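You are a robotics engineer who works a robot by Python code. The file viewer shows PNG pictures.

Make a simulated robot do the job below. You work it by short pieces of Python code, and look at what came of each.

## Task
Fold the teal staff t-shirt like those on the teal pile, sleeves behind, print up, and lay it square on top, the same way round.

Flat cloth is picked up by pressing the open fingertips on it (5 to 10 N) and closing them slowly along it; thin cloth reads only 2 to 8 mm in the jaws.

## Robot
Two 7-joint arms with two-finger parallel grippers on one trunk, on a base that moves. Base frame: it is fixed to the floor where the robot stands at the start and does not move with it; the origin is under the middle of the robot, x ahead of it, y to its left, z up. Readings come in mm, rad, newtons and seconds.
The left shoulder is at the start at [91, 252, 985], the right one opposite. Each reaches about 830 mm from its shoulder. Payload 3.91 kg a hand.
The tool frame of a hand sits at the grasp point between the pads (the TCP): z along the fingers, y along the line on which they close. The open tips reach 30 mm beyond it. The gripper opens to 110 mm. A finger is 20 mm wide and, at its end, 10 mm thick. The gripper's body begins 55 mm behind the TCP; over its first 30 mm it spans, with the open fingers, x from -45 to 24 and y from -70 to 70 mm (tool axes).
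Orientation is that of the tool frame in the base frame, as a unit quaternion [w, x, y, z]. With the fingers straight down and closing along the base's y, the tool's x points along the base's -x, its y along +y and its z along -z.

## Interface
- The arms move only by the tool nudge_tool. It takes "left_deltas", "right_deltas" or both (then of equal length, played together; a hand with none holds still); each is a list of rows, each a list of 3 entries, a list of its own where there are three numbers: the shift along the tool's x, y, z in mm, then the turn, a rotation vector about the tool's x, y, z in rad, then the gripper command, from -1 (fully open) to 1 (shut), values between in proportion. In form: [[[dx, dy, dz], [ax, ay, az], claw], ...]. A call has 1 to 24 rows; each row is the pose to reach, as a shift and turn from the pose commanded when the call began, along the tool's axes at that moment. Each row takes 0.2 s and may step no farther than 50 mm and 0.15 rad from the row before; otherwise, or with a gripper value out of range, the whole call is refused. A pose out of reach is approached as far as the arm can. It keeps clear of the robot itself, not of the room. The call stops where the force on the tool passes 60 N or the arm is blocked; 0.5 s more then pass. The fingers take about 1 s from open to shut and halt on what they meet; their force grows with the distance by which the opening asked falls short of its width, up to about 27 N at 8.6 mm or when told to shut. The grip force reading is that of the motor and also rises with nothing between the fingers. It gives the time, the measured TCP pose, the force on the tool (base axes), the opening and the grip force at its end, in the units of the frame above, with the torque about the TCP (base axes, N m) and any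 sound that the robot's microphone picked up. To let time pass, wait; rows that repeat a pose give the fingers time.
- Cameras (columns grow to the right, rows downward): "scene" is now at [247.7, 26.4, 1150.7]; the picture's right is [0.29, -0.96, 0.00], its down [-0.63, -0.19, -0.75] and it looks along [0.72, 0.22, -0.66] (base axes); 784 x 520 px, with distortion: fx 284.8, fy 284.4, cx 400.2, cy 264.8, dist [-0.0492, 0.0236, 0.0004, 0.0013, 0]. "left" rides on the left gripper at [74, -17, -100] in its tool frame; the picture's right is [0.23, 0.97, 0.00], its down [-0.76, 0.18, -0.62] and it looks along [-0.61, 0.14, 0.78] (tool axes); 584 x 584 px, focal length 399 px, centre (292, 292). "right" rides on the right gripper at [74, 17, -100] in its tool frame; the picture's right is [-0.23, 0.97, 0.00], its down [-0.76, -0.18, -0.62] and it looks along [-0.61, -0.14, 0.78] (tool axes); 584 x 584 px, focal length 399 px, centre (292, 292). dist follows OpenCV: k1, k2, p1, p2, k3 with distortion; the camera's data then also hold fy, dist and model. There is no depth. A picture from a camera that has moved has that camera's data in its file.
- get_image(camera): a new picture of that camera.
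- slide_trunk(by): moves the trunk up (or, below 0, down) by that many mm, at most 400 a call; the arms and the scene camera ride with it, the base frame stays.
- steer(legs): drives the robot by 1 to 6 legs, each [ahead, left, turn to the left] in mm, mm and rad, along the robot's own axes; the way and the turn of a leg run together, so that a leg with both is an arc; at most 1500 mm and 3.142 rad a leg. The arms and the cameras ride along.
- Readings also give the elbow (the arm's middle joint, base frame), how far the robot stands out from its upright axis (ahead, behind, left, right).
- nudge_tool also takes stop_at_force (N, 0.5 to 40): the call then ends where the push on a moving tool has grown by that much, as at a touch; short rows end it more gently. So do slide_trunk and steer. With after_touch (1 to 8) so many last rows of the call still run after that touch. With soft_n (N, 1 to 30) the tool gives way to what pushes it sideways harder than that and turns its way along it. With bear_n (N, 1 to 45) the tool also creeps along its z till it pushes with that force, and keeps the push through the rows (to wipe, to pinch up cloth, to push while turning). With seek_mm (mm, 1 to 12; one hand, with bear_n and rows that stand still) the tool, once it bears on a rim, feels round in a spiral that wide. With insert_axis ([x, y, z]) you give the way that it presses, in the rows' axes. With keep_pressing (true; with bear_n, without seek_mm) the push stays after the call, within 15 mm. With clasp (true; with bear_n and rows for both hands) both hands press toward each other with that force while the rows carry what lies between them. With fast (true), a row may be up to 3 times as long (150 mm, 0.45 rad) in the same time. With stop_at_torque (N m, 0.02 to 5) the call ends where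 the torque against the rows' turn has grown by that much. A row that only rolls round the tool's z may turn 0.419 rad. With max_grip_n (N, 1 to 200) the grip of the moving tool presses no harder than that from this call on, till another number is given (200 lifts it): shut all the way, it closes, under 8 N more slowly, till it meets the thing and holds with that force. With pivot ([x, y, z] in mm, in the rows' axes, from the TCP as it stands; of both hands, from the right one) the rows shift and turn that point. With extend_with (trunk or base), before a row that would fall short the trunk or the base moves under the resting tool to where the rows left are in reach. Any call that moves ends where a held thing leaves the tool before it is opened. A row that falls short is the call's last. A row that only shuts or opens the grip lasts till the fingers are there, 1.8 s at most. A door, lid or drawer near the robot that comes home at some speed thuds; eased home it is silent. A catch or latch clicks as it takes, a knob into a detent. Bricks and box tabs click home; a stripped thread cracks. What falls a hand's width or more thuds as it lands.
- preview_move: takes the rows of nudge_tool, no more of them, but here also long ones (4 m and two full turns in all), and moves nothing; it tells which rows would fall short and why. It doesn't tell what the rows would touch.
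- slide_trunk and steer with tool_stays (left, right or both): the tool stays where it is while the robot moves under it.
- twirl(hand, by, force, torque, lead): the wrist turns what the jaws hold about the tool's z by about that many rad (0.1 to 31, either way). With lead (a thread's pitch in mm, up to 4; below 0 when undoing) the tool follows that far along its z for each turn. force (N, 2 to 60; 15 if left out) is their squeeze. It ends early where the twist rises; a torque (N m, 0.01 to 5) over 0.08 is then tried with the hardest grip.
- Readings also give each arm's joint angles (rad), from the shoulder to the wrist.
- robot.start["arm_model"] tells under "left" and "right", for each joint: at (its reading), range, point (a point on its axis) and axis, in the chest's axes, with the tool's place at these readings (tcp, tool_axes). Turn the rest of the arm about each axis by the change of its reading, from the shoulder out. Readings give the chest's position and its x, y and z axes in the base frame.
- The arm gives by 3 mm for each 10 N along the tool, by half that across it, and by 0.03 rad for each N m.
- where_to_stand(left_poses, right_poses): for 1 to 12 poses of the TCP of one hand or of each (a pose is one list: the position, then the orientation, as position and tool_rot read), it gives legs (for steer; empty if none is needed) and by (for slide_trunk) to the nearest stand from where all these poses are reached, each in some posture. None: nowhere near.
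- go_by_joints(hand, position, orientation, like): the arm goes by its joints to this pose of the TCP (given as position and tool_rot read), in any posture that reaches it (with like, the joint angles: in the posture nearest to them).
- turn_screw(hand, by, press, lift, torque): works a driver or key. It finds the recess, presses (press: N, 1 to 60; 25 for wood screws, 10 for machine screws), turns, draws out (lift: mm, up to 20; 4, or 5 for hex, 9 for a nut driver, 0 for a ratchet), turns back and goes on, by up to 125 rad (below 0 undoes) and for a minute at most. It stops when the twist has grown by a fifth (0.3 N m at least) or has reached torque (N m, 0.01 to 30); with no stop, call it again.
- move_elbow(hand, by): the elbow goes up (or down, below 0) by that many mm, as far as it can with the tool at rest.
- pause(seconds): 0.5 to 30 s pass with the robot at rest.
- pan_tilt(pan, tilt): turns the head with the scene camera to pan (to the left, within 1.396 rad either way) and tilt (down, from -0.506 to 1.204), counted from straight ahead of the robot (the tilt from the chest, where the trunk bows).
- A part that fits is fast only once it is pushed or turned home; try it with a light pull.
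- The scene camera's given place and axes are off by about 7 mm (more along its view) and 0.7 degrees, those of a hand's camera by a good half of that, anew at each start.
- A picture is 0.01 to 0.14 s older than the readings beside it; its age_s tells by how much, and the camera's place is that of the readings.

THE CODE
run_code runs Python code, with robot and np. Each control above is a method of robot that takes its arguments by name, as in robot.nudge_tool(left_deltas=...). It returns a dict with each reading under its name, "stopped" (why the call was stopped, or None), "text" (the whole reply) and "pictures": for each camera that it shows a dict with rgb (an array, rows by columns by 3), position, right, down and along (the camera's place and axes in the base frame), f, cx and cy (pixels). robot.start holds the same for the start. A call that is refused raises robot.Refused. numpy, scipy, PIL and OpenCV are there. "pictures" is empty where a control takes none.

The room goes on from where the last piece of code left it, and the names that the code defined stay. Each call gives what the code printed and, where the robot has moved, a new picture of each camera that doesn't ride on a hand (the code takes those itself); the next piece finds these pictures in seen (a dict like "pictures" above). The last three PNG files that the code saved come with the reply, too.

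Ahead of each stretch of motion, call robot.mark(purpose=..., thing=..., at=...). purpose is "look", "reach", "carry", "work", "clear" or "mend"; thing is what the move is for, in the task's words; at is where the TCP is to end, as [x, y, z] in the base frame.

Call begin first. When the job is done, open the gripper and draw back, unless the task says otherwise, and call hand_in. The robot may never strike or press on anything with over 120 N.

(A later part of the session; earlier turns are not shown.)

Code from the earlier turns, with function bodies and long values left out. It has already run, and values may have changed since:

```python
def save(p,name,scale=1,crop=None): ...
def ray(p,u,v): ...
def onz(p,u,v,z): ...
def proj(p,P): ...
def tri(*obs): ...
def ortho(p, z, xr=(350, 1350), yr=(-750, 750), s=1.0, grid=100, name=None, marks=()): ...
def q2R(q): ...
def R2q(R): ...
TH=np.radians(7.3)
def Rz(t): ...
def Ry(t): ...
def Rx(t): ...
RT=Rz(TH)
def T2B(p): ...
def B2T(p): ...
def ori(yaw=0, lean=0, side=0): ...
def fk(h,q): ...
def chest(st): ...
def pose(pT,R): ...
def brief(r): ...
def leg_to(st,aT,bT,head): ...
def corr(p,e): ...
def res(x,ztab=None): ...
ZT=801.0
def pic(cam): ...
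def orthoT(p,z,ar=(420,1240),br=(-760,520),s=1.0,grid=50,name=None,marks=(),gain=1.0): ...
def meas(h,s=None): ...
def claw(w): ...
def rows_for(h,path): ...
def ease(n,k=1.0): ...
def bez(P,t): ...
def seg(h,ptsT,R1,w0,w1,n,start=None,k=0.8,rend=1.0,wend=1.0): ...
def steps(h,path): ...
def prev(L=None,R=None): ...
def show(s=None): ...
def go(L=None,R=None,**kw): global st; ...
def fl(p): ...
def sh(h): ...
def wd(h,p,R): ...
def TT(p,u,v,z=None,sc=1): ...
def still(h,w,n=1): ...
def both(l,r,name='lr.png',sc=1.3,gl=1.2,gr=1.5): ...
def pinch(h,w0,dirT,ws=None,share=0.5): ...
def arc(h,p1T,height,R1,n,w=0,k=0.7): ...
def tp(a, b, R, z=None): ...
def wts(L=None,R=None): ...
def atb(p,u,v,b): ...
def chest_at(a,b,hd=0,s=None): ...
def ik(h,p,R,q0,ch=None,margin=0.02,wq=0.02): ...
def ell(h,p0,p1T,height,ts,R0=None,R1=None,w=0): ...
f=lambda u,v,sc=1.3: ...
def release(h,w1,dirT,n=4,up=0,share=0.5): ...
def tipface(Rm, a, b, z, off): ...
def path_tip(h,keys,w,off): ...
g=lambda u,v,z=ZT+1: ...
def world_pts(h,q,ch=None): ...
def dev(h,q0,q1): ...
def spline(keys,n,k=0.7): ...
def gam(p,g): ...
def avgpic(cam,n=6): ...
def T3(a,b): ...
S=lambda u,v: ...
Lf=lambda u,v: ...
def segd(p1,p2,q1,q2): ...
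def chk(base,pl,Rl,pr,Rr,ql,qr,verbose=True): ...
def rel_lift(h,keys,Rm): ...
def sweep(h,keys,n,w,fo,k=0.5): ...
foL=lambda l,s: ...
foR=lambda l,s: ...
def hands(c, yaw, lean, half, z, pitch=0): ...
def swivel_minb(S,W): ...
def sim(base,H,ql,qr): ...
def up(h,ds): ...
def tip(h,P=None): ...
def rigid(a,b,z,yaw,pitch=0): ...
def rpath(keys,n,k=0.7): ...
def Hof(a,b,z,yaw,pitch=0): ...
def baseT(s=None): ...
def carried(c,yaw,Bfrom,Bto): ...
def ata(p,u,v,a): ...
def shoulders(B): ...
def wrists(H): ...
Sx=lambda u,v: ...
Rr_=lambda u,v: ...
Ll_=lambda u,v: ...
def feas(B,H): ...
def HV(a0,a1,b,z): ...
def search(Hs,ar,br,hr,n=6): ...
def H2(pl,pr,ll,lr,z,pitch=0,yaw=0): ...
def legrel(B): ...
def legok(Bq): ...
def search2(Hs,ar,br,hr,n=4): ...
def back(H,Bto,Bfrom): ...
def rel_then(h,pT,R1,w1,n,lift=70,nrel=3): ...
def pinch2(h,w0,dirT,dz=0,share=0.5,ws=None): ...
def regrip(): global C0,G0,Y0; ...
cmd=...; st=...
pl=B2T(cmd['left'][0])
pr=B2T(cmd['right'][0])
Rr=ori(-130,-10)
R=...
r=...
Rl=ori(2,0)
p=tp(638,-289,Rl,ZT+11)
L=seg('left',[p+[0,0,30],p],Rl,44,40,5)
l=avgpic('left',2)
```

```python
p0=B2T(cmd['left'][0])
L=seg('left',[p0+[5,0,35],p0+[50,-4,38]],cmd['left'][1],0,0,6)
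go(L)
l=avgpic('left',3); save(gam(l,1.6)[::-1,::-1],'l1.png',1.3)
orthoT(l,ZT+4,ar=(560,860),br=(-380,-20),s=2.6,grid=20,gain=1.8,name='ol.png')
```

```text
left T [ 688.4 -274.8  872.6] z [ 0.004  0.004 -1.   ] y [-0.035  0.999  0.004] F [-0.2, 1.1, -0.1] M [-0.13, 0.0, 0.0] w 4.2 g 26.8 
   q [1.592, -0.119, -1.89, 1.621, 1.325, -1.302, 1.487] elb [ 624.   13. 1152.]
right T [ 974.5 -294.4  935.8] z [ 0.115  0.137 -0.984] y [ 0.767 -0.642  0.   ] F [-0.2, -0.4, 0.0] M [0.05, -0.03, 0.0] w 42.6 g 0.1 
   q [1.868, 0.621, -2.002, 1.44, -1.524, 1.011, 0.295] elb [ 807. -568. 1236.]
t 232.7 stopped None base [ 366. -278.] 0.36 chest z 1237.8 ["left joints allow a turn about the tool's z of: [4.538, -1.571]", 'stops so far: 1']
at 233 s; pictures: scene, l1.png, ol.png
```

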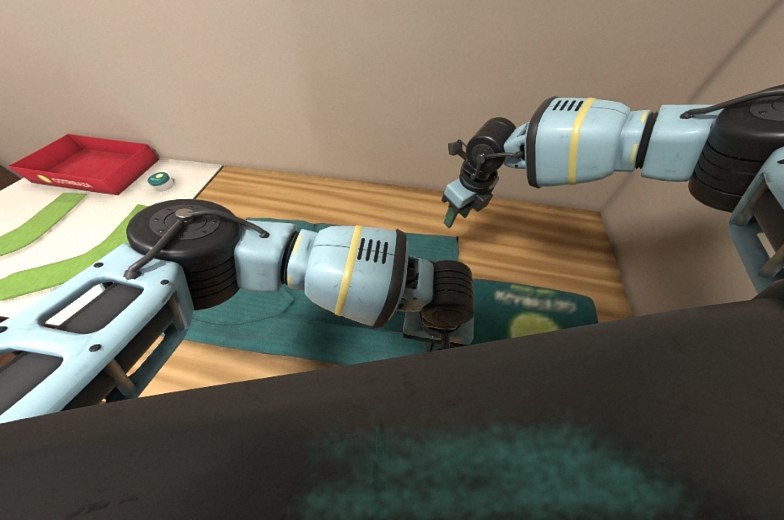

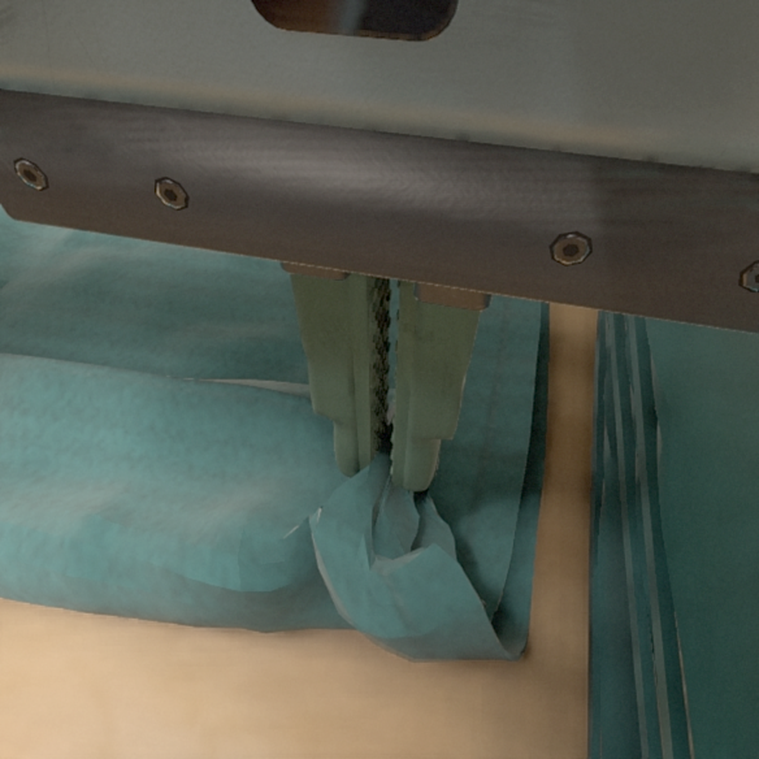

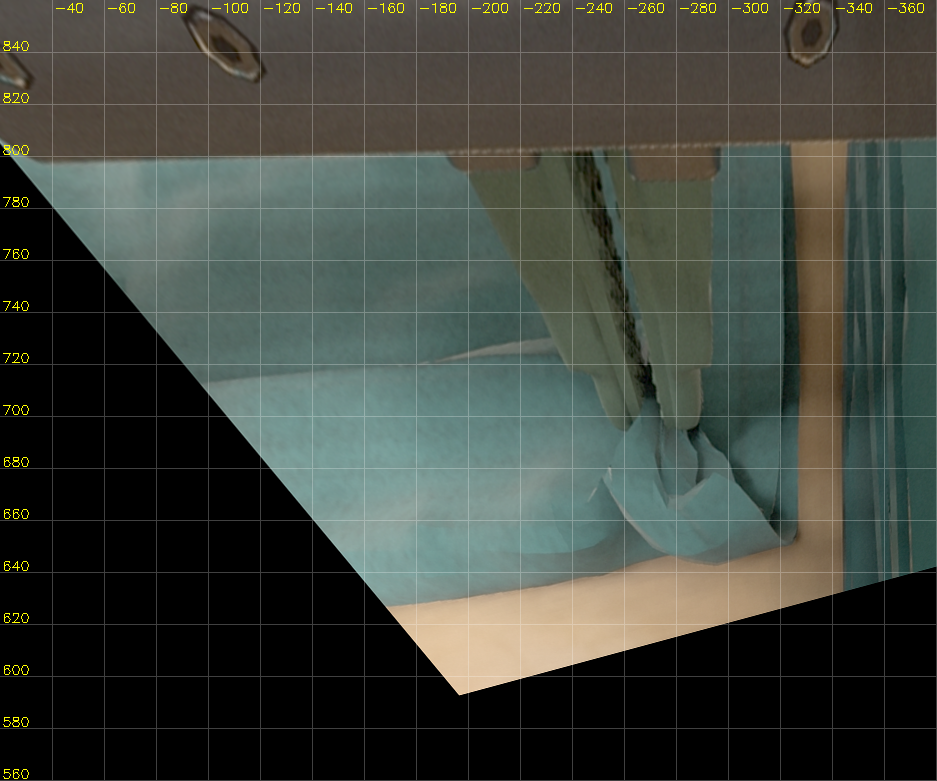

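```python
p0=B2T(cmd['left'][0]); Rl=cmd['left'][1]
L=seg('left',[[714,-273,p0[2]-8],[714,-271,ZT+38]],Rl,0,0,5)
pe=L[-1][0]
L+=[(pe+T2B([0,-0.5*(w-4),0]),Rl,w) for w in (10,18,26,34,42,46)]
pe=L[-1][0]
L+=[(pe+T2B(d),Rl,46) for d in ([0,0,8],[-3,2,25],[-10,8,55],[-18,16,85],[-22,20,100])]
go(L)
l=avgpic('left',3); save(gam(l,1.6)[::-1,::-1],'l1.png',1.3)
orthoT(l,ZT+8,ar=(560,860),br=(-380,-20),s=2.6,grid=20,gain=1.8,name='ol.png')
```

```text
left T [ 691.6 -271.8  938. ] z [ 0.002 -0.004 -1.   ] y [-0.035  0.999 -0.004] F [-0.4, 0.4, -0.2] M [-0.06, -0.06, -0.01] w 45.6 g 0.0 
   q [1.696, -0.086, -1.784, 1.707, 1.426, -1.382, 1.496] elb [ 629.   25. 1189.]
right T [ 974.7 -294.6  935.6] z [ 0.113  0.136 -0.984] y [ 0.767 -0.642 -0.001] F [-0.2, -0.5, -0.2] M [0.06, -0.02, 0.01] w 42.6 g 0.0 
   q [1.866, 0.621, -2.002, 1.438, -1.524, 1.011, 0.293] elb [ 807. -568. 1236.]
t 236.7 stopped None base [ 366. -278.] 0.36 chest z 1237.9 ["left joints allow a turn about the tool's z of: [4.363, -1.745]", 'stops so far: 1']
at 237 s; pictures: scene, l1.png, ol.png
```

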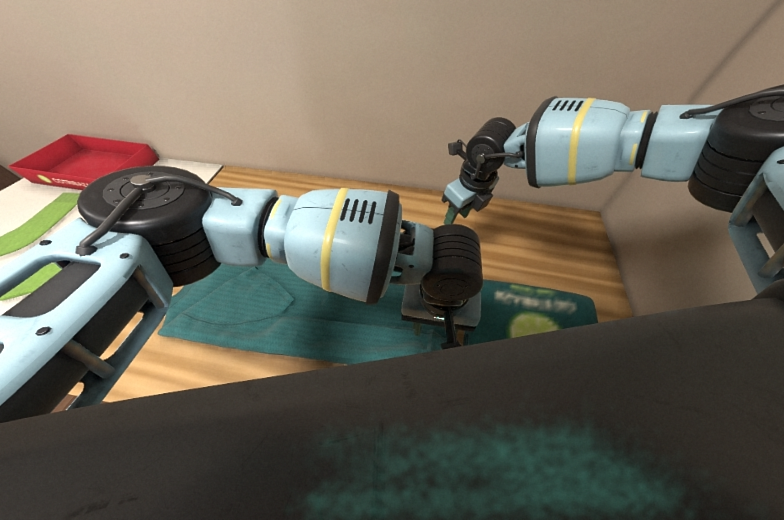

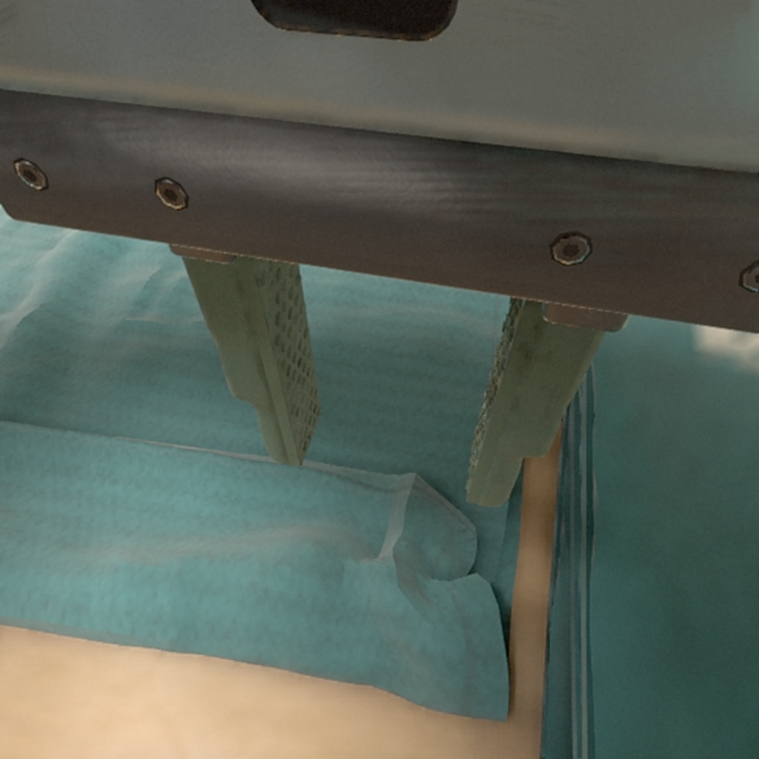

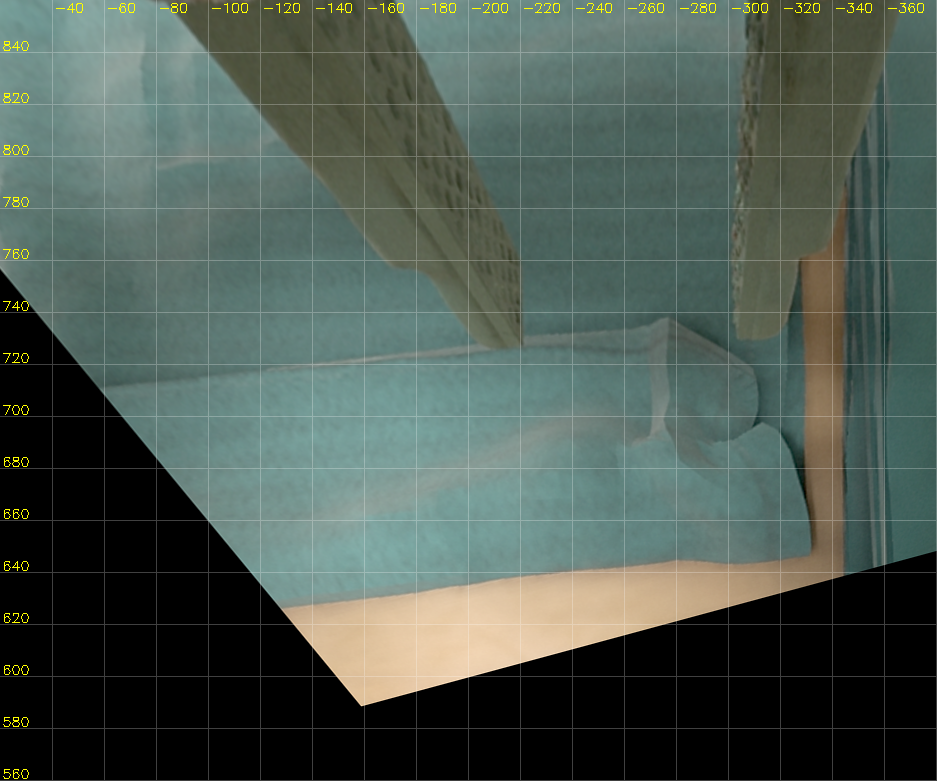

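```python
B=baseT(); B6=(405,-20,0)
Hhi=(np.array([840.,275,ZT+190]),ori(-90,0),np.array([975.,-300,ZT+150]),ori(-90,0))
Hb=back(Hhi,B6,B); print(Hb[0].round(),Hb[2].round())
robot.mark(purpose='mend',thing='teal staff t-shirt',at=list(map(float,T2B(Hhi[0]))))
L=seg('left',[B2T(cmd['left'][0])+[0,120,50],Hb[0]],Hb[1],46,44,14,k=0.7)
R=seg('right',[Hb[2]],Hb[3],44,44,14,k=0.7)
r=prev(L,R)
ql=np.array(st['left_joint angles']); qr=np.array(st['right_joint angles']); sim(B,Hb,ql,qr)
if 'every row' in r['text'] and max(steps('right',R)[1],steps('left',L)[1])<0.15 and steps('left',L)[0]<50:
    go(L,R)
    st=robot.steer(legs=[leg_to(st,B6[0],B6[1],TH+np.radians(B6[2]))])
    cmd={h:meas(h) for h in ('left','right')}; show()
    s=avgpic('scene',4)
    l=avgpic('left',3); r=avgpic('right',3); both(l,r,gl=1.6)
    orthoT(s,ZT+8,ar=(520,1100),br=(-420,460),s=1.4,grid=50,gain=1.5,name='o.png')
```

```text
[670. 151. 991.] [ 998. -340.  951.]
L (np.float64(45.7), 0.124)
R (np.float64(5.2), 0.106)
every row is in reach
(np.float64(366.418882491754), np.float64(-278.21395104037134), np.float64(20.60304462287109)) L [ 1.9  1.  -1.8  1.9  1.5 -1.4 -0.7] 0 415 | R [ 1.9  0.6 -2.   1.3 -1.4  1.2 -1. ] 0 553 elb [ 808. -564. 1235.] minb -575 gap 504 head 443
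left T [668.8 151.2 990.4] z [ 0.001  0.002 -1.   ] y [0.936 0.352 0.002] F [0.1, 0.5, -0.2] M [-0.07, 0.01, 0.0] w 45.6 g 0.0 
   q [1.899, 1.012, -1.845, 1.932, 1.543, -1.367, -0.651] elb [ 397.  285. 1243.]
right T [ 998.8 -339.7  950.8] z [ 0.004  0.002 -1.   ] y [0.937 0.349 0.004] F [0.0, -0.2, 0.1] M [0.04, 0.01, 0.0] w 42.6 g 0.0 
   q [1.85, 0.613, -1.943, 1.255, -1.429, 1.246, -0.958] elb [ 808. -564. 1234.]
t 240.0 stopped None base [ 366. -278.] 0.36 chest z 1238.6 ["left joints allow a turn about the tool's z of: [2.269, -3.665]", "right joints allow a turn about the tool's z of: [4.014, -1.92]", 'stops so far: 1']
left T [840.7 270.1 991.3] z [ 0.002  0.001 -1.   ] y [1.    0.001 0.002] F [0.3, 0.6, 0.3] M [-0.09, 0.05, -0.01] w 45.6 g 0.0 
   q [1.901, 1.011, -1.845, 1.934, 1.541, -1.368, -0.648] elb [ 635.  491. 1244.]
right T [ 977.6 -304.6  951.1] z [ 0.006 -0.    -1.   ] y [ 1.    -0.003  0.006] F [0.1, 0.0, 0.2] M [-0.01, 0.02, 0.0] w 42.6 g 0.0 
   q [1.85, 0.614, -1.943, 1.257, -1.429, 1.246, -0.955] elb [ 721. -448. 1234.]
t 242.9 stopped None base [404. -28.] -0.002 chest z 1238.4 ['stops so far: 1']
at 243 s; pictures: scene, lr.png, o.png
```

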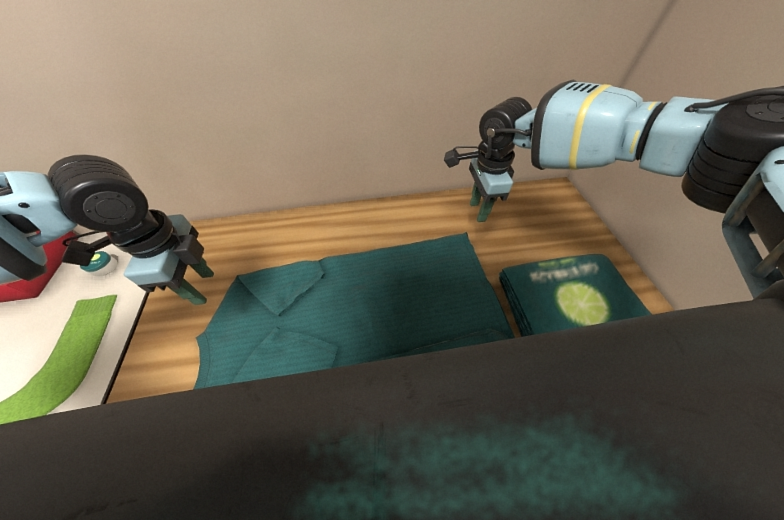

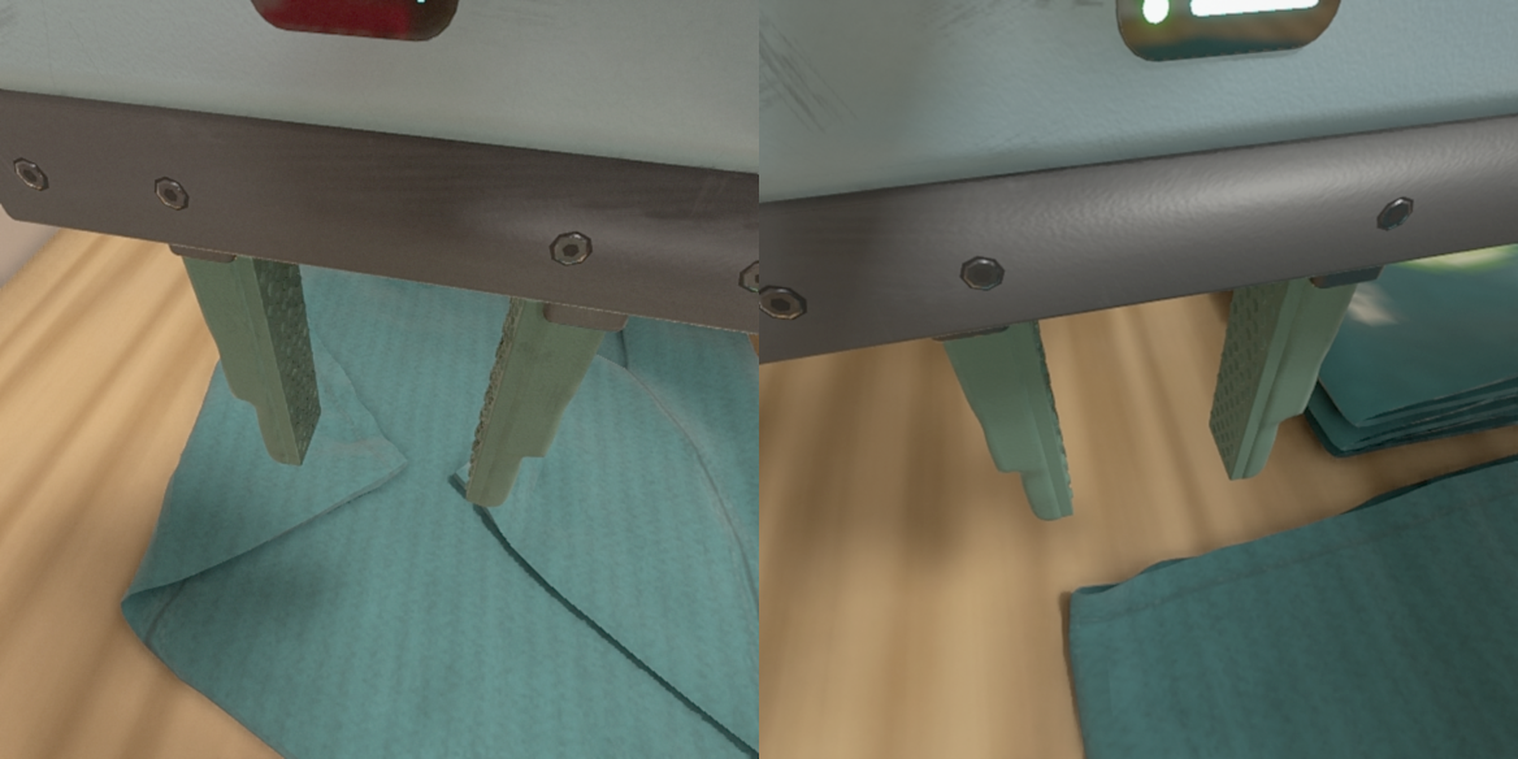

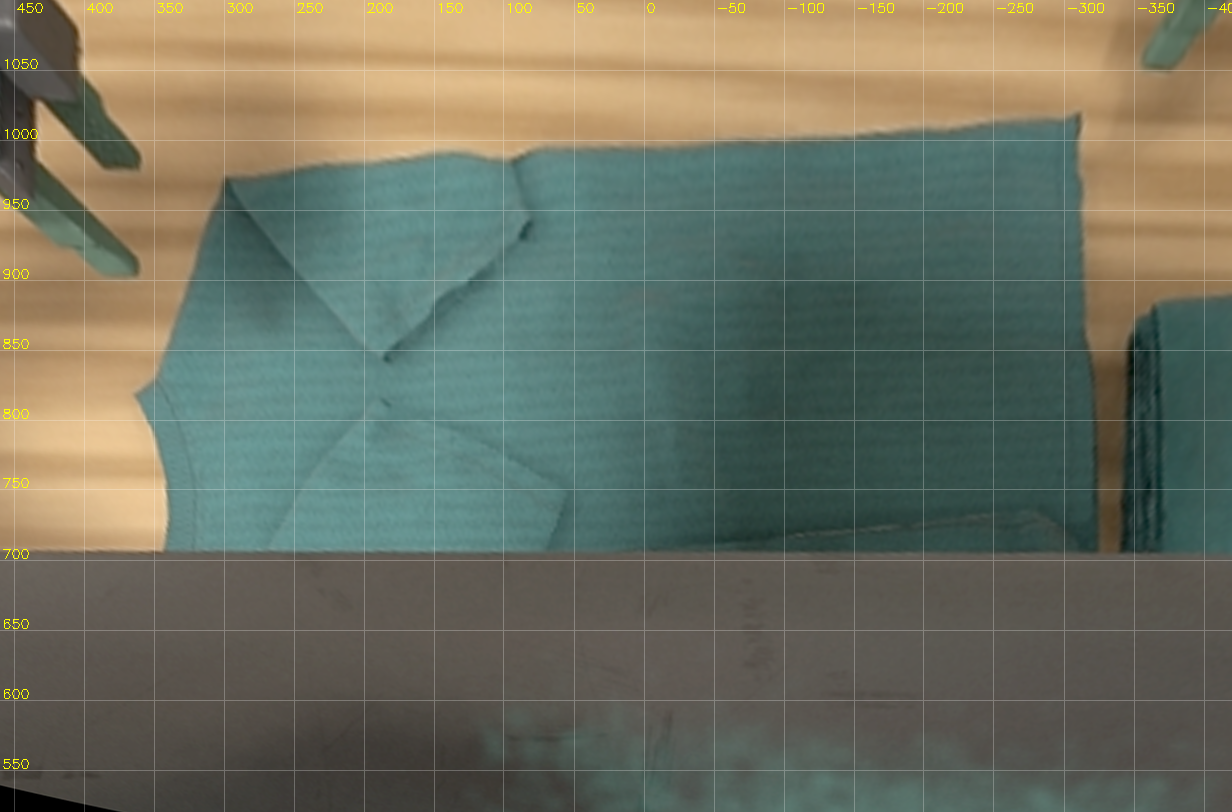

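```python
orthoT(l,ZT+6,ar=(600,1020),br=(20,400),s=2.4,grid=20,gain=1.5,name='ol.png')
orthoT(r,ZT+4,ar=(880,1060),br=(-380,-200),s=4,grid=20,gain=1.6,name='or.png')
```

```text
at 243 s; pictures: ol.png, or.png
```

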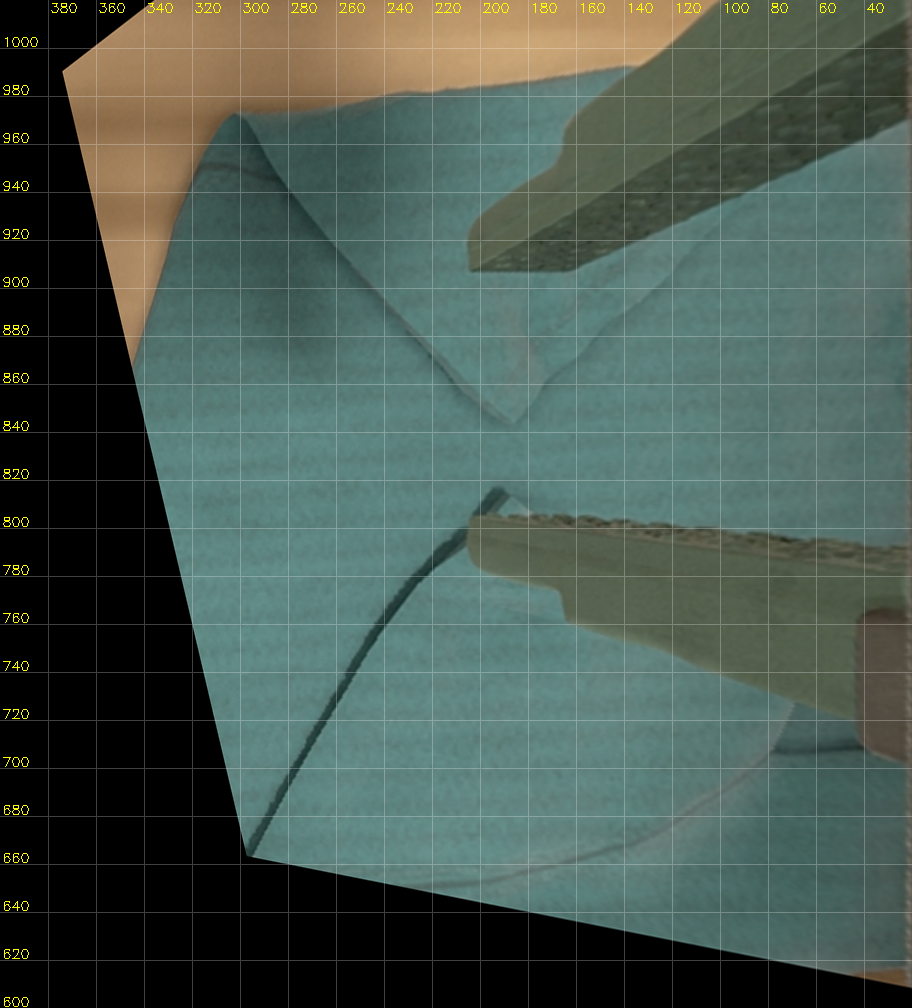

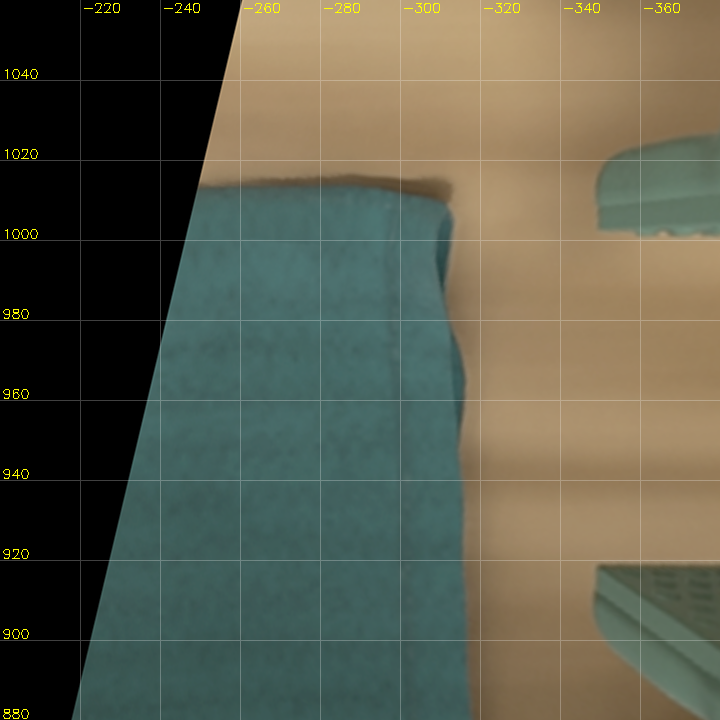

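```python
print((RT.T@ori(-90,0,2))[:,1].round(3))
sg=1 if (RT.T@ori(-90,0,2))[2,1]<0 else -1
Rl=ori(-90,0,0); Rr=ori(-88,0,2*sg)
pl=tp(876,188,Rl,ZT+12); pr=tp(999,-287,Rr,ZT+9)
ql=np.array(st['left_joint angles']); qr=np.array(st['right_joint angles']); B=baseT()
a,b=sim(B,(pl,Rl,pr,Rr),ql,qr)
Rl2=ori(-90,8,12*sg); print((RT.T@Rl2)[:,2].round(2))
sim(B,(tp(651,199,Rl2,ZT+15),Rl2,tp(836,-291,Rr,ZT+10),Rr),a,b)
sim(B,(tp(720,195,ori(-90,6,9*sg),ZT+55),ori(-90,6,9*sg),tp(880,-291,Rr,ZT+60),Rr),a,b)
L=seg('left',[pl+[0,0,70],pl],Rl,45,40,8); R=seg('right',[pr+[0,0,60],pr],Rr,44,44,8)
r=prev(L,R)
if 'every row' in r['text']:
    go(L,R)
    go(still('left',40,6),still('right',44,6),bear_n=5)
    l=avgpic('left',2); r=avgpic('right',2); both(l,r,gl=1.6)
    print(tip('left').round(1),tip('right').round(1))
```

```text
[0.999 0.    0.035]
(np.float64(403.65030304682506), np.float64(-27.714307680442747), np.float64(-0.13802756086471038)) L [ 1.6  0.7 -1.9  1.6  1.4 -1.1 -0.6] 0 488 | R [ 1.6  0.4 -1.9  0.8 -1.4  1.2 -1.2] 0 610 elb [ 742. -379. 1159.] minb -385 gap 491 head 427
[-0.21 -0.14 -0.97]
(np.float64(403.65030304682506), np.float64(-27.714307680442747), np.float64(-0.13802756086471038)) L [ 1.5  1.  -2.   2.2  1.3 -1.1 -0.3] 0 334 | R [ 1.7  0.8 -2.   1.7 -1.7  1.1 -0.6] 0 459 elb [ 678. -500. 1186.] minb -510 gap 504 head 380
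(np.float64(403.65030304682506), np.float64(-27.714307680442747), np.float64(-0.13802756086471038)) L [ 1.6  1.  -1.9  2.1  1.4 -1.2 -0.4] 0 360 | R [ 1.8  0.8 -2.   1.6 -1.6  1.2 -0.7] 0 481 elb [ 691. -489. 1212.] minb -499 gap 504 head 383
L (np.float64(32.6), 0.0)
R (np.float64(20.5), 0.01)
every row is in reach
left T [876.5 189.2 842.9] z [ 0.001 -0.002 -1.   ] y [1.    0.001 0.001] F [-0.1, 0.6, 0.1] M [-0.08, 0.0, 0.0] w 39.6 g 0.0 
   q [1.616, 0.663, -1.906, 1.607, 1.384, -1.124, -0.555] elb [ 706.  407. 1170.]
right T [1000.7 -286.3  840.4] z [-0.033 -0.003 -0.999] y [ 0.999  0.035 -0.033] F [-0.1, -0.2, 0.2] M [0.04, -0.01, -0.01] w 42.6 g 0.0 
   q [1.606, 0.389, -1.923, 0.838, -1.408, 1.155, -1.164] elb [ 742. -379. 1159.]
t 244.9 stopped None base [404. -27.] -0.002 chest z 1238.6 ["left joints allow a turn about the tool's z of: [2.443, -3.665]", "right joints allow a turn about the tool's z of: [4.189, -1.745]", 'stops so far: 1']
left T [876.8 189.1 834. ] z [ 0.001 -0.002 -1.   ] y [1.    0.001 0.001] F [-0.3, 1.6, 5.6] M [-0.07, 0.01, 0.0] w 39.6 g 0.1 
   q [1.599, 0.654, -1.908, 1.587, 1.375, -1.112, -0.56] elb [ 707.  404. 1165.]
right T [ 999.1 -286.6  828.5] z [-0.033 -0.003 -0.999] y [ 0.999  0.035 -0.033] F [0.3, 0.1, 1.3] M [0.01, 0.03, 0.01] w 42.6 g 0.1 
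   q [1.581, 0.375, -1.922, 0.806, -1.408, 1.141, -1.18] elb [ 741. -375. 1151.]
t 246.4 stopped None base [404. -27.] -0.002 chest z 1238.7 ["left joints allow a turn about the tool's z of: [2.443, -3.665]", "right joints allow a turn about the tool's z of: [4.189, -1.745]", 'stops so far: 1']
[876.9 189.1 804. ] [ 998.1 -286.7  798.5]
at 246 s; pictures: scene, lr.png
```

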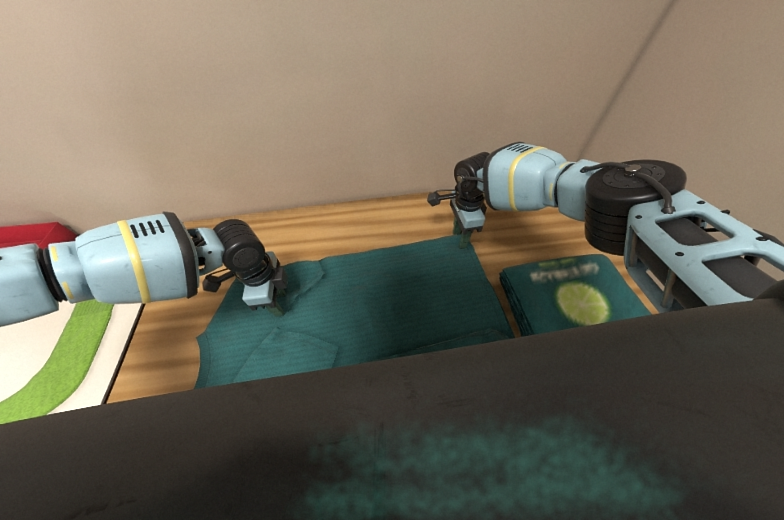

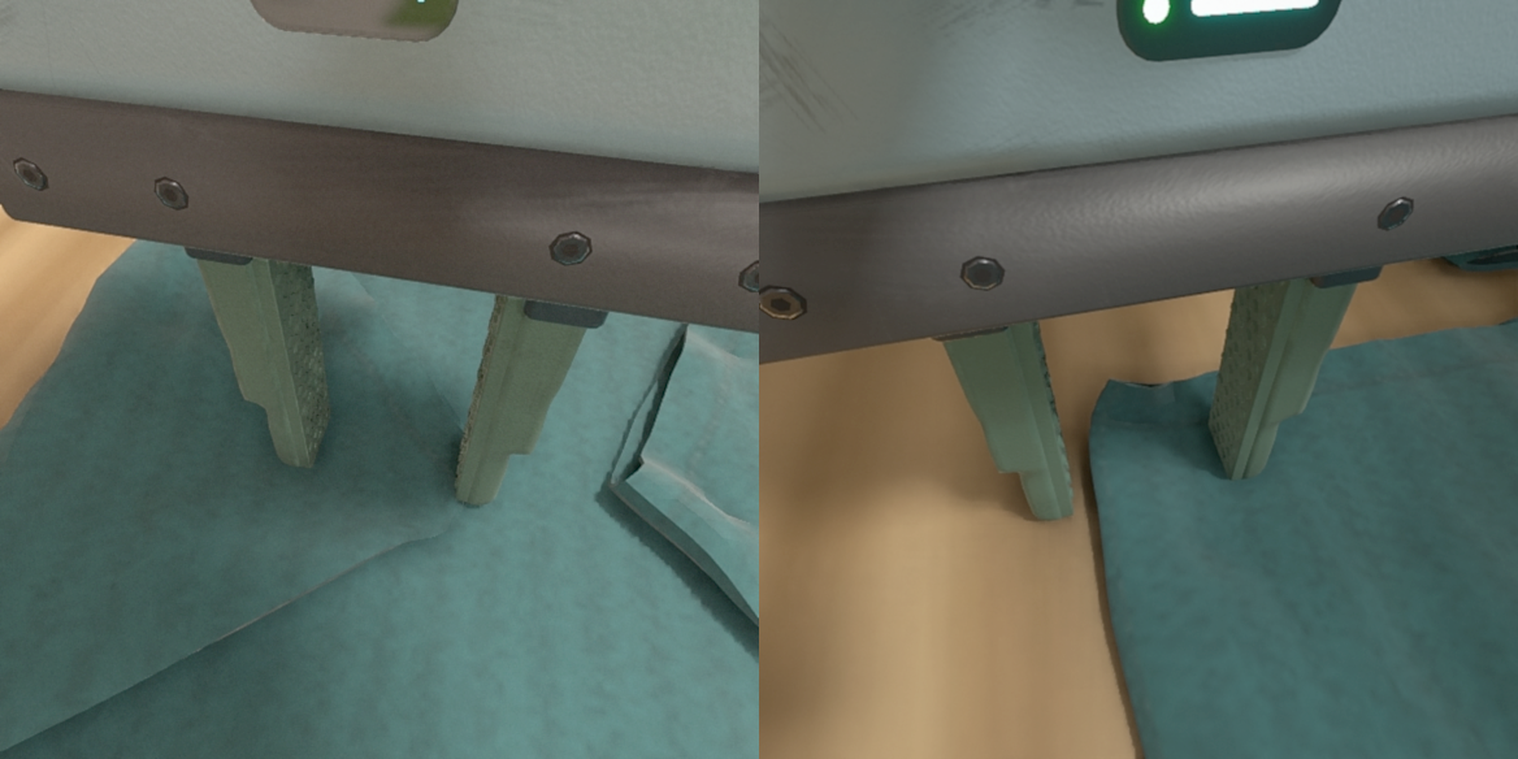

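```python
L=pinch2('left',40,[-1,0,0],0,ws=[34,28,22,16,10,5,0,0,0,0]); R=pinch2('right',43,[-1,-0.035,0],-1.5,ws=[38,32,26,20,14,8,0,0,0,0])
go(L,R)
l=avgpic('left',2); r=avgpic('right',2); both(l,r,gl=1.6)
```

```text
left T [859.9 188.4 834.2] z [ 0.005 -0.003 -1.   ] y [1.    0.001 0.005] F [1.7, 0.8, 4.5] M [-0.05, -0.02, 0.0] w 2.4 g 27.1 
   q [1.597, 0.686, -1.915, 1.663, 1.337, -1.112, -0.504] elb [ 701.  413. 1165.]
right T [ 980.5 -286.6  828.7] z [-0.033  0.    -0.999] y [ 0.999  0.033 -0.033] F [1.0, -0.2, 4.1] M [0.02, -0.02, 0.01] w 2.7 g 15.8 
   q [1.604, 0.447, -1.941, 0.965, -1.442, 1.115, -1.087] elb [ 735. -398. 1159.]
t 248.6 stopped None base [404. -27.] -0.002 chest z 1238.6 ["left joints allow a turn about the tool's z of: [2.443, -3.665]", "right joints allow a turn about the tool's z of: [4.189, -1.92]", 'stops so far: 1']
at 249 s; pictures: scene, lr.png
```

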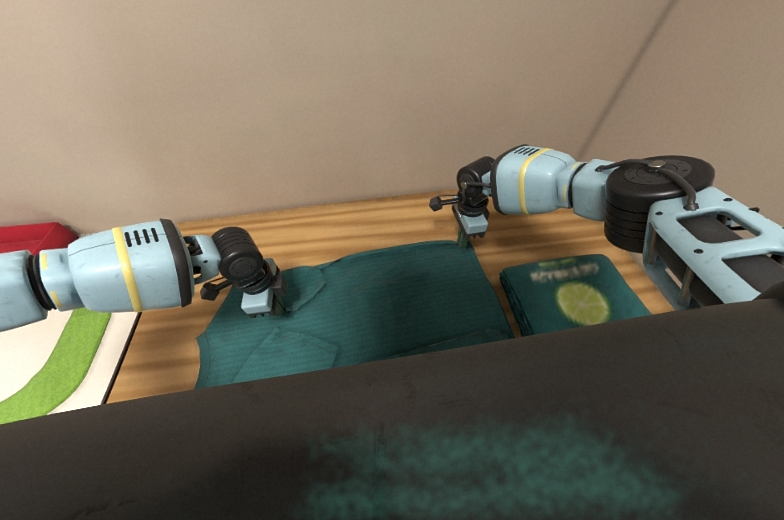

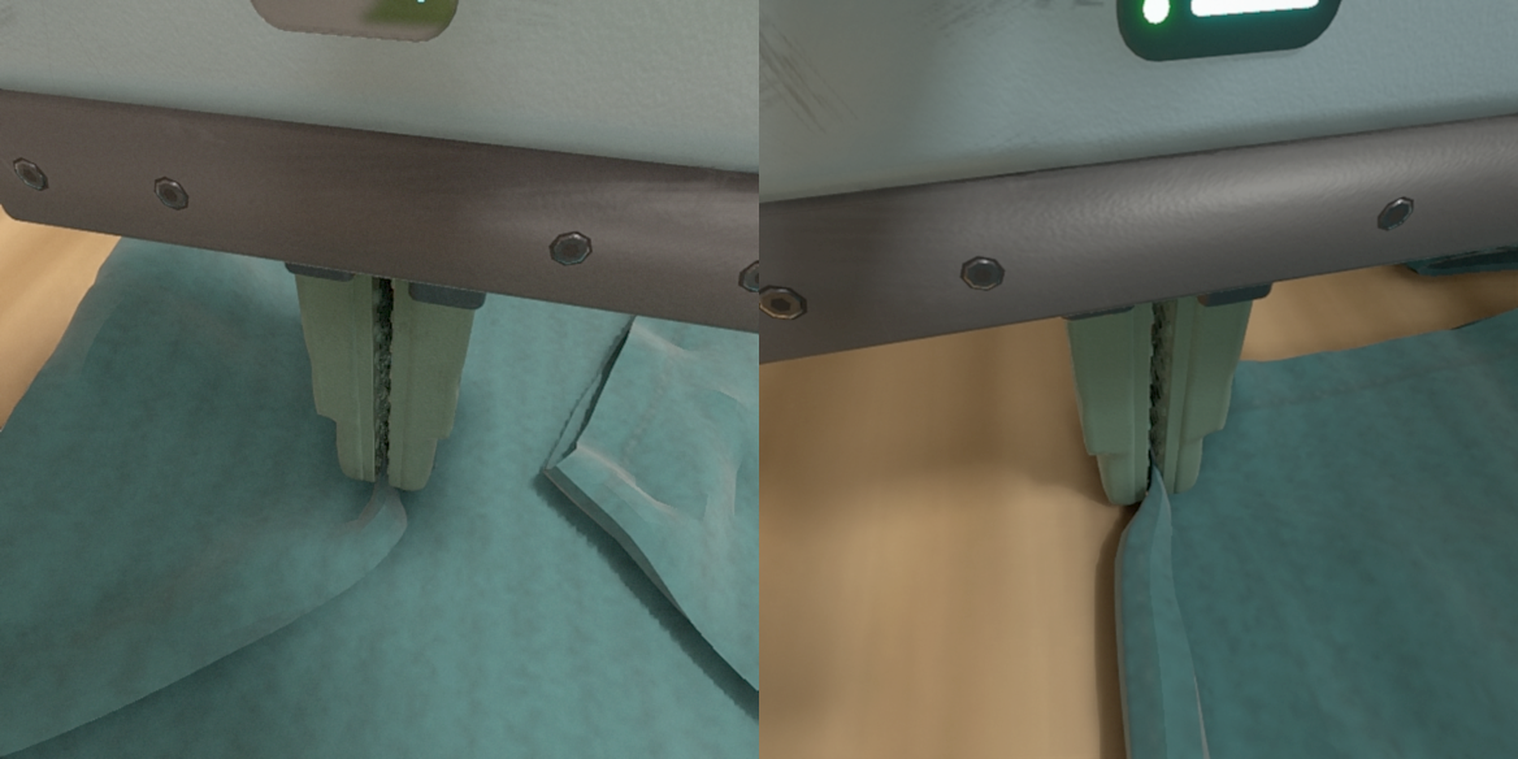

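```python
ts=ease(12,0.5)
Rl2=ori(-90,6,-8)
L=ell('left',cmd['left'][0],tp(697,197,Rl2,ZT+24),42,ts,R1=Rl2)
R=ell('right',cmd['right'][0],tp(845,-292,cmd['right'][1],ZT+16),62,ts)
r=prev(L,R)
if 'every row' in r['text']:
    go(L,R)
    s=avgpic('scene',4)
    l=avgpic('left',2); r=avgpic('right',2); both(l,r,gl=1.6)
    orthoT(s,ZT+8,ar=(620,1050),br=(-420,460),s=1.5,grid=50,gain=1.5,name='o.png')
```

```text
L (np.float64(26.5), 0.019)
R (np.float64(22.9), 0.0)
every row is in reach
left T [700.7 199.8 853.6] z [-0.138 -0.102 -0.985] y [ 0.99  -0.012 -0.138] F [0.0, 0.5, 0.5] M [-0.09, -0.06, 0.02] w 2.4 g 27.3 
   q [1.585, 0.967, -1.986, 2.176, 1.267, -1.108, -0.311] elb [ 637.  483. 1173.]
right T [ 846.6 -291.7  847.2] z [-0.033  0.    -0.999] y [ 0.999  0.033 -0.033] F [0.0, 0.2, 0.4] M [-0.01, 0.0, 0.01] w 2.7 g 27.4 
   q [1.726, 0.784, -2.059, 1.719, -1.7, 1.058, -0.627] elb [ 685. -495. 1197.]
t 251.4 stopped None base [404. -27.] -0.002 chest z 1238.1 ["left joints allow a turn about the tool's z of: [2.793, -3.316]", "right joints allow a turn about the tool's z of: [3.665, -2.269]", 'stops so far: 1']
at 251 s; pictures: scene, lr.png, o.png
```

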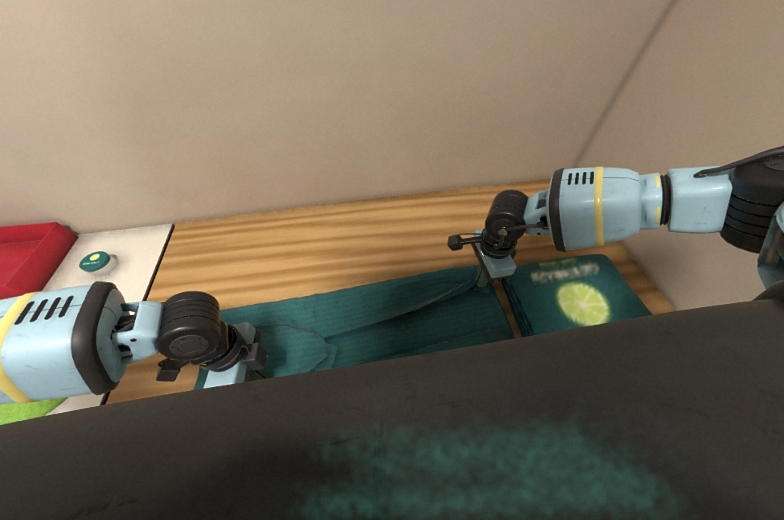

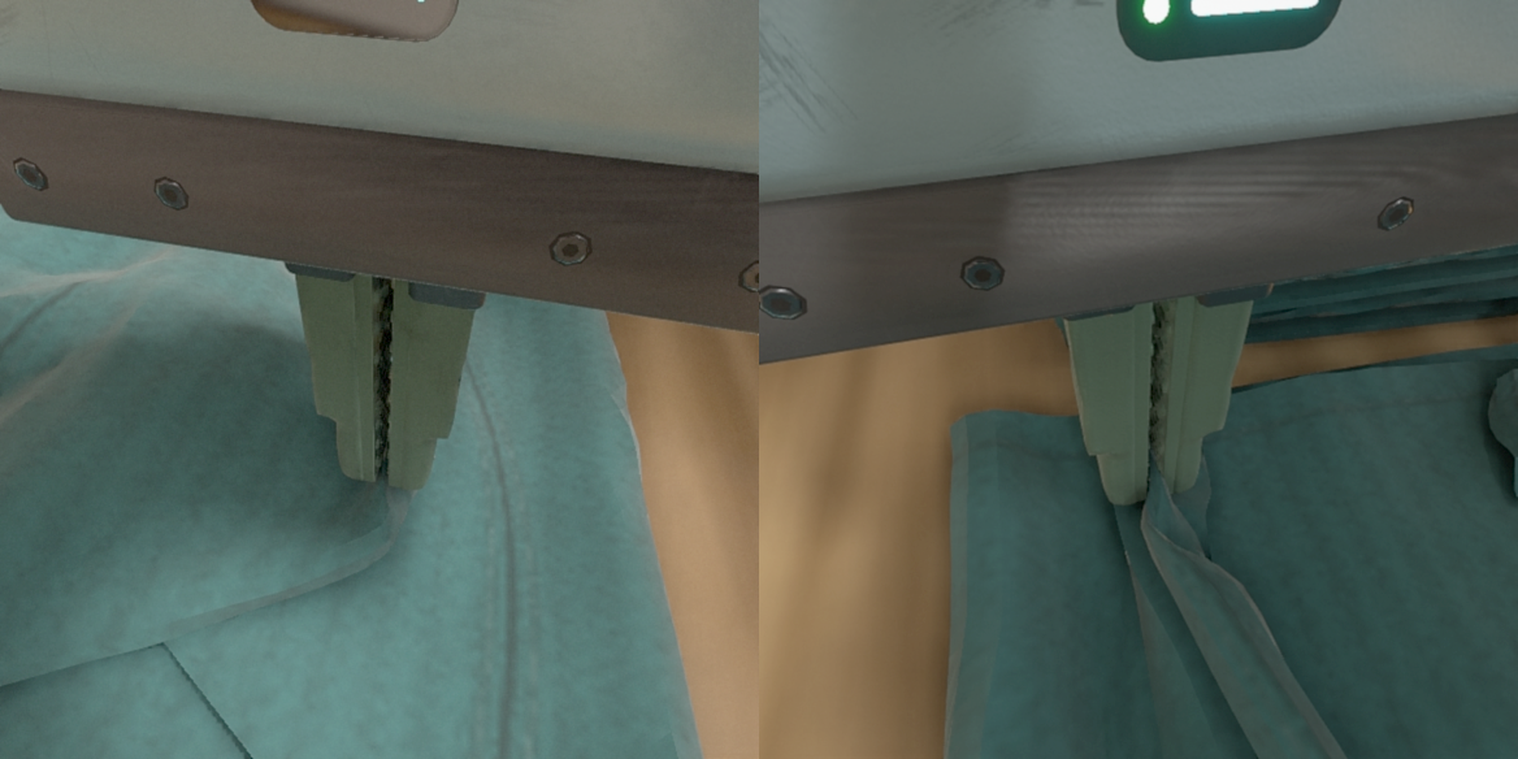

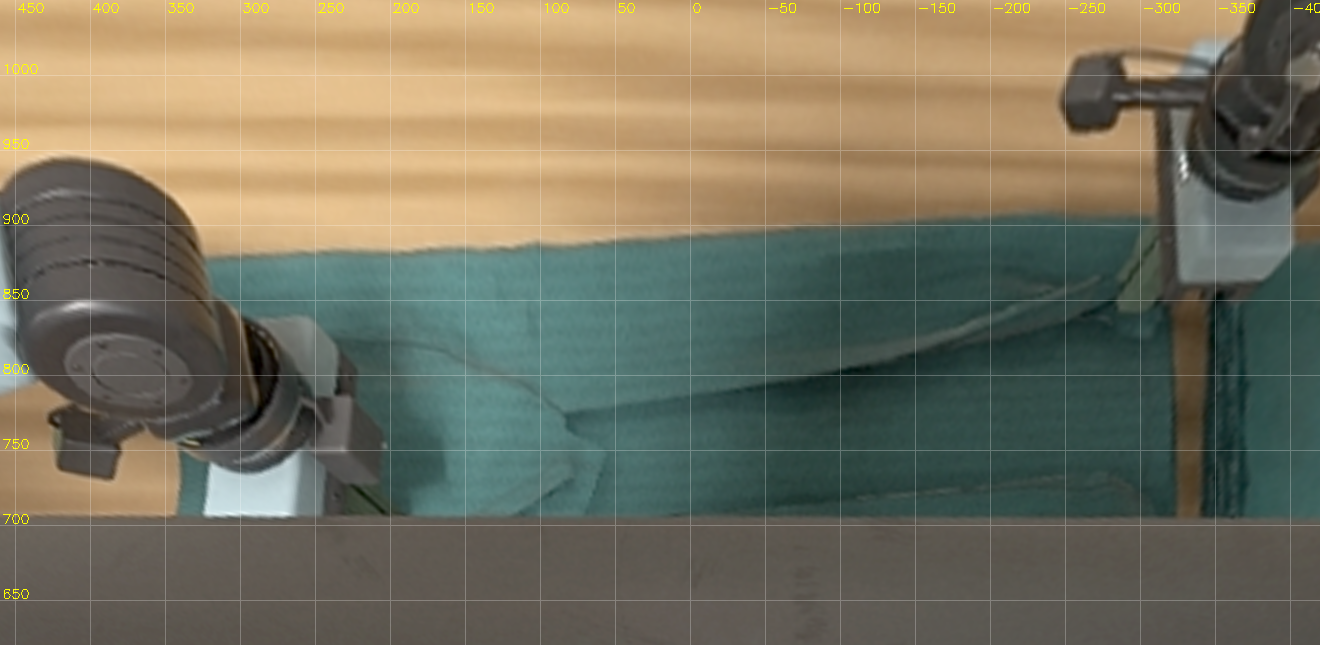

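```python
def lay_release(h,dT,dirT,ws,lift):
    p0=B2T(cmd[h][0]); R_=cmd[h][1]
    P=seg(h,[p0+dT],R_,0,0,3); pe=P[-1][0]
    P+=[(pe+T2B(dirT)*0.5*(w-3),R_,w) for w in ws]; pe=P[-1][0]
    return P+[(pe+T2B(d),R_,ws[-1]) for d in lift]
ws=(10,18,26,34,42,48)
lift=([-3,0,8],[-6,0,28],[-8,0,60],[-6,0,92],[-4,0,112])
L=lay_release('left',[-4,0,-11],[-1,0,0],ws,lift)
R=lay_release('right',[-19,-1,-4],[-1,0,0],ws,lift)
r=prev(L,R)
if 'every row' in r['text']:
    go(L,R)
    s=avgpic('scene',4)
    l=avgpic('left',2); r=avgpic('right',2); both(l,r,gl=1.6)
    orthoT(s,ZT+8,ar=(620,1050),br=(-420,460),s=1.5,grid=50,gain=1.5,name='o.png')
```

```text
L (np.float64(32.1), 0.0)
R (np.float64(32.1), 0.0)
every row is in reach
left T [669.8 199.7 954.3] z [-0.138 -0.105 -0.985] y [ 0.99  -0.01  -0.138] F [-0.6, 0.6, -0.1] M [-0.08, -0.07, 0.01] w 47.4 g 0.1 
   q [1.77, 1.093, -1.895, 2.44, 1.436, -1.279, -0.23] elb [ 612.  507. 1216.]
right T [ 801.  -293.3  955.2] z [-0.037  0.002 -0.999] y [ 0.999  0.033 -0.037] F [0.1, 0.0, 0.0] M [0.01, 0.02, 0.0] w 48.3 g 0.1 
   q [1.955, 0.953, -2.03, 2.044, -1.62, 1.244, -0.531] elb [ 647. -535. 1251.]
t 254.7 stopped None base [404. -27.] -0.002 chest z 1238.2 ["left joints allow a turn about the tool's z of: [2.793, -3.142]", "right joints allow a turn about the tool's z of: [3.491, -2.443]", 'stops so far: 1']
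at 255 s; pictures: scene, lr.png, o.png
```

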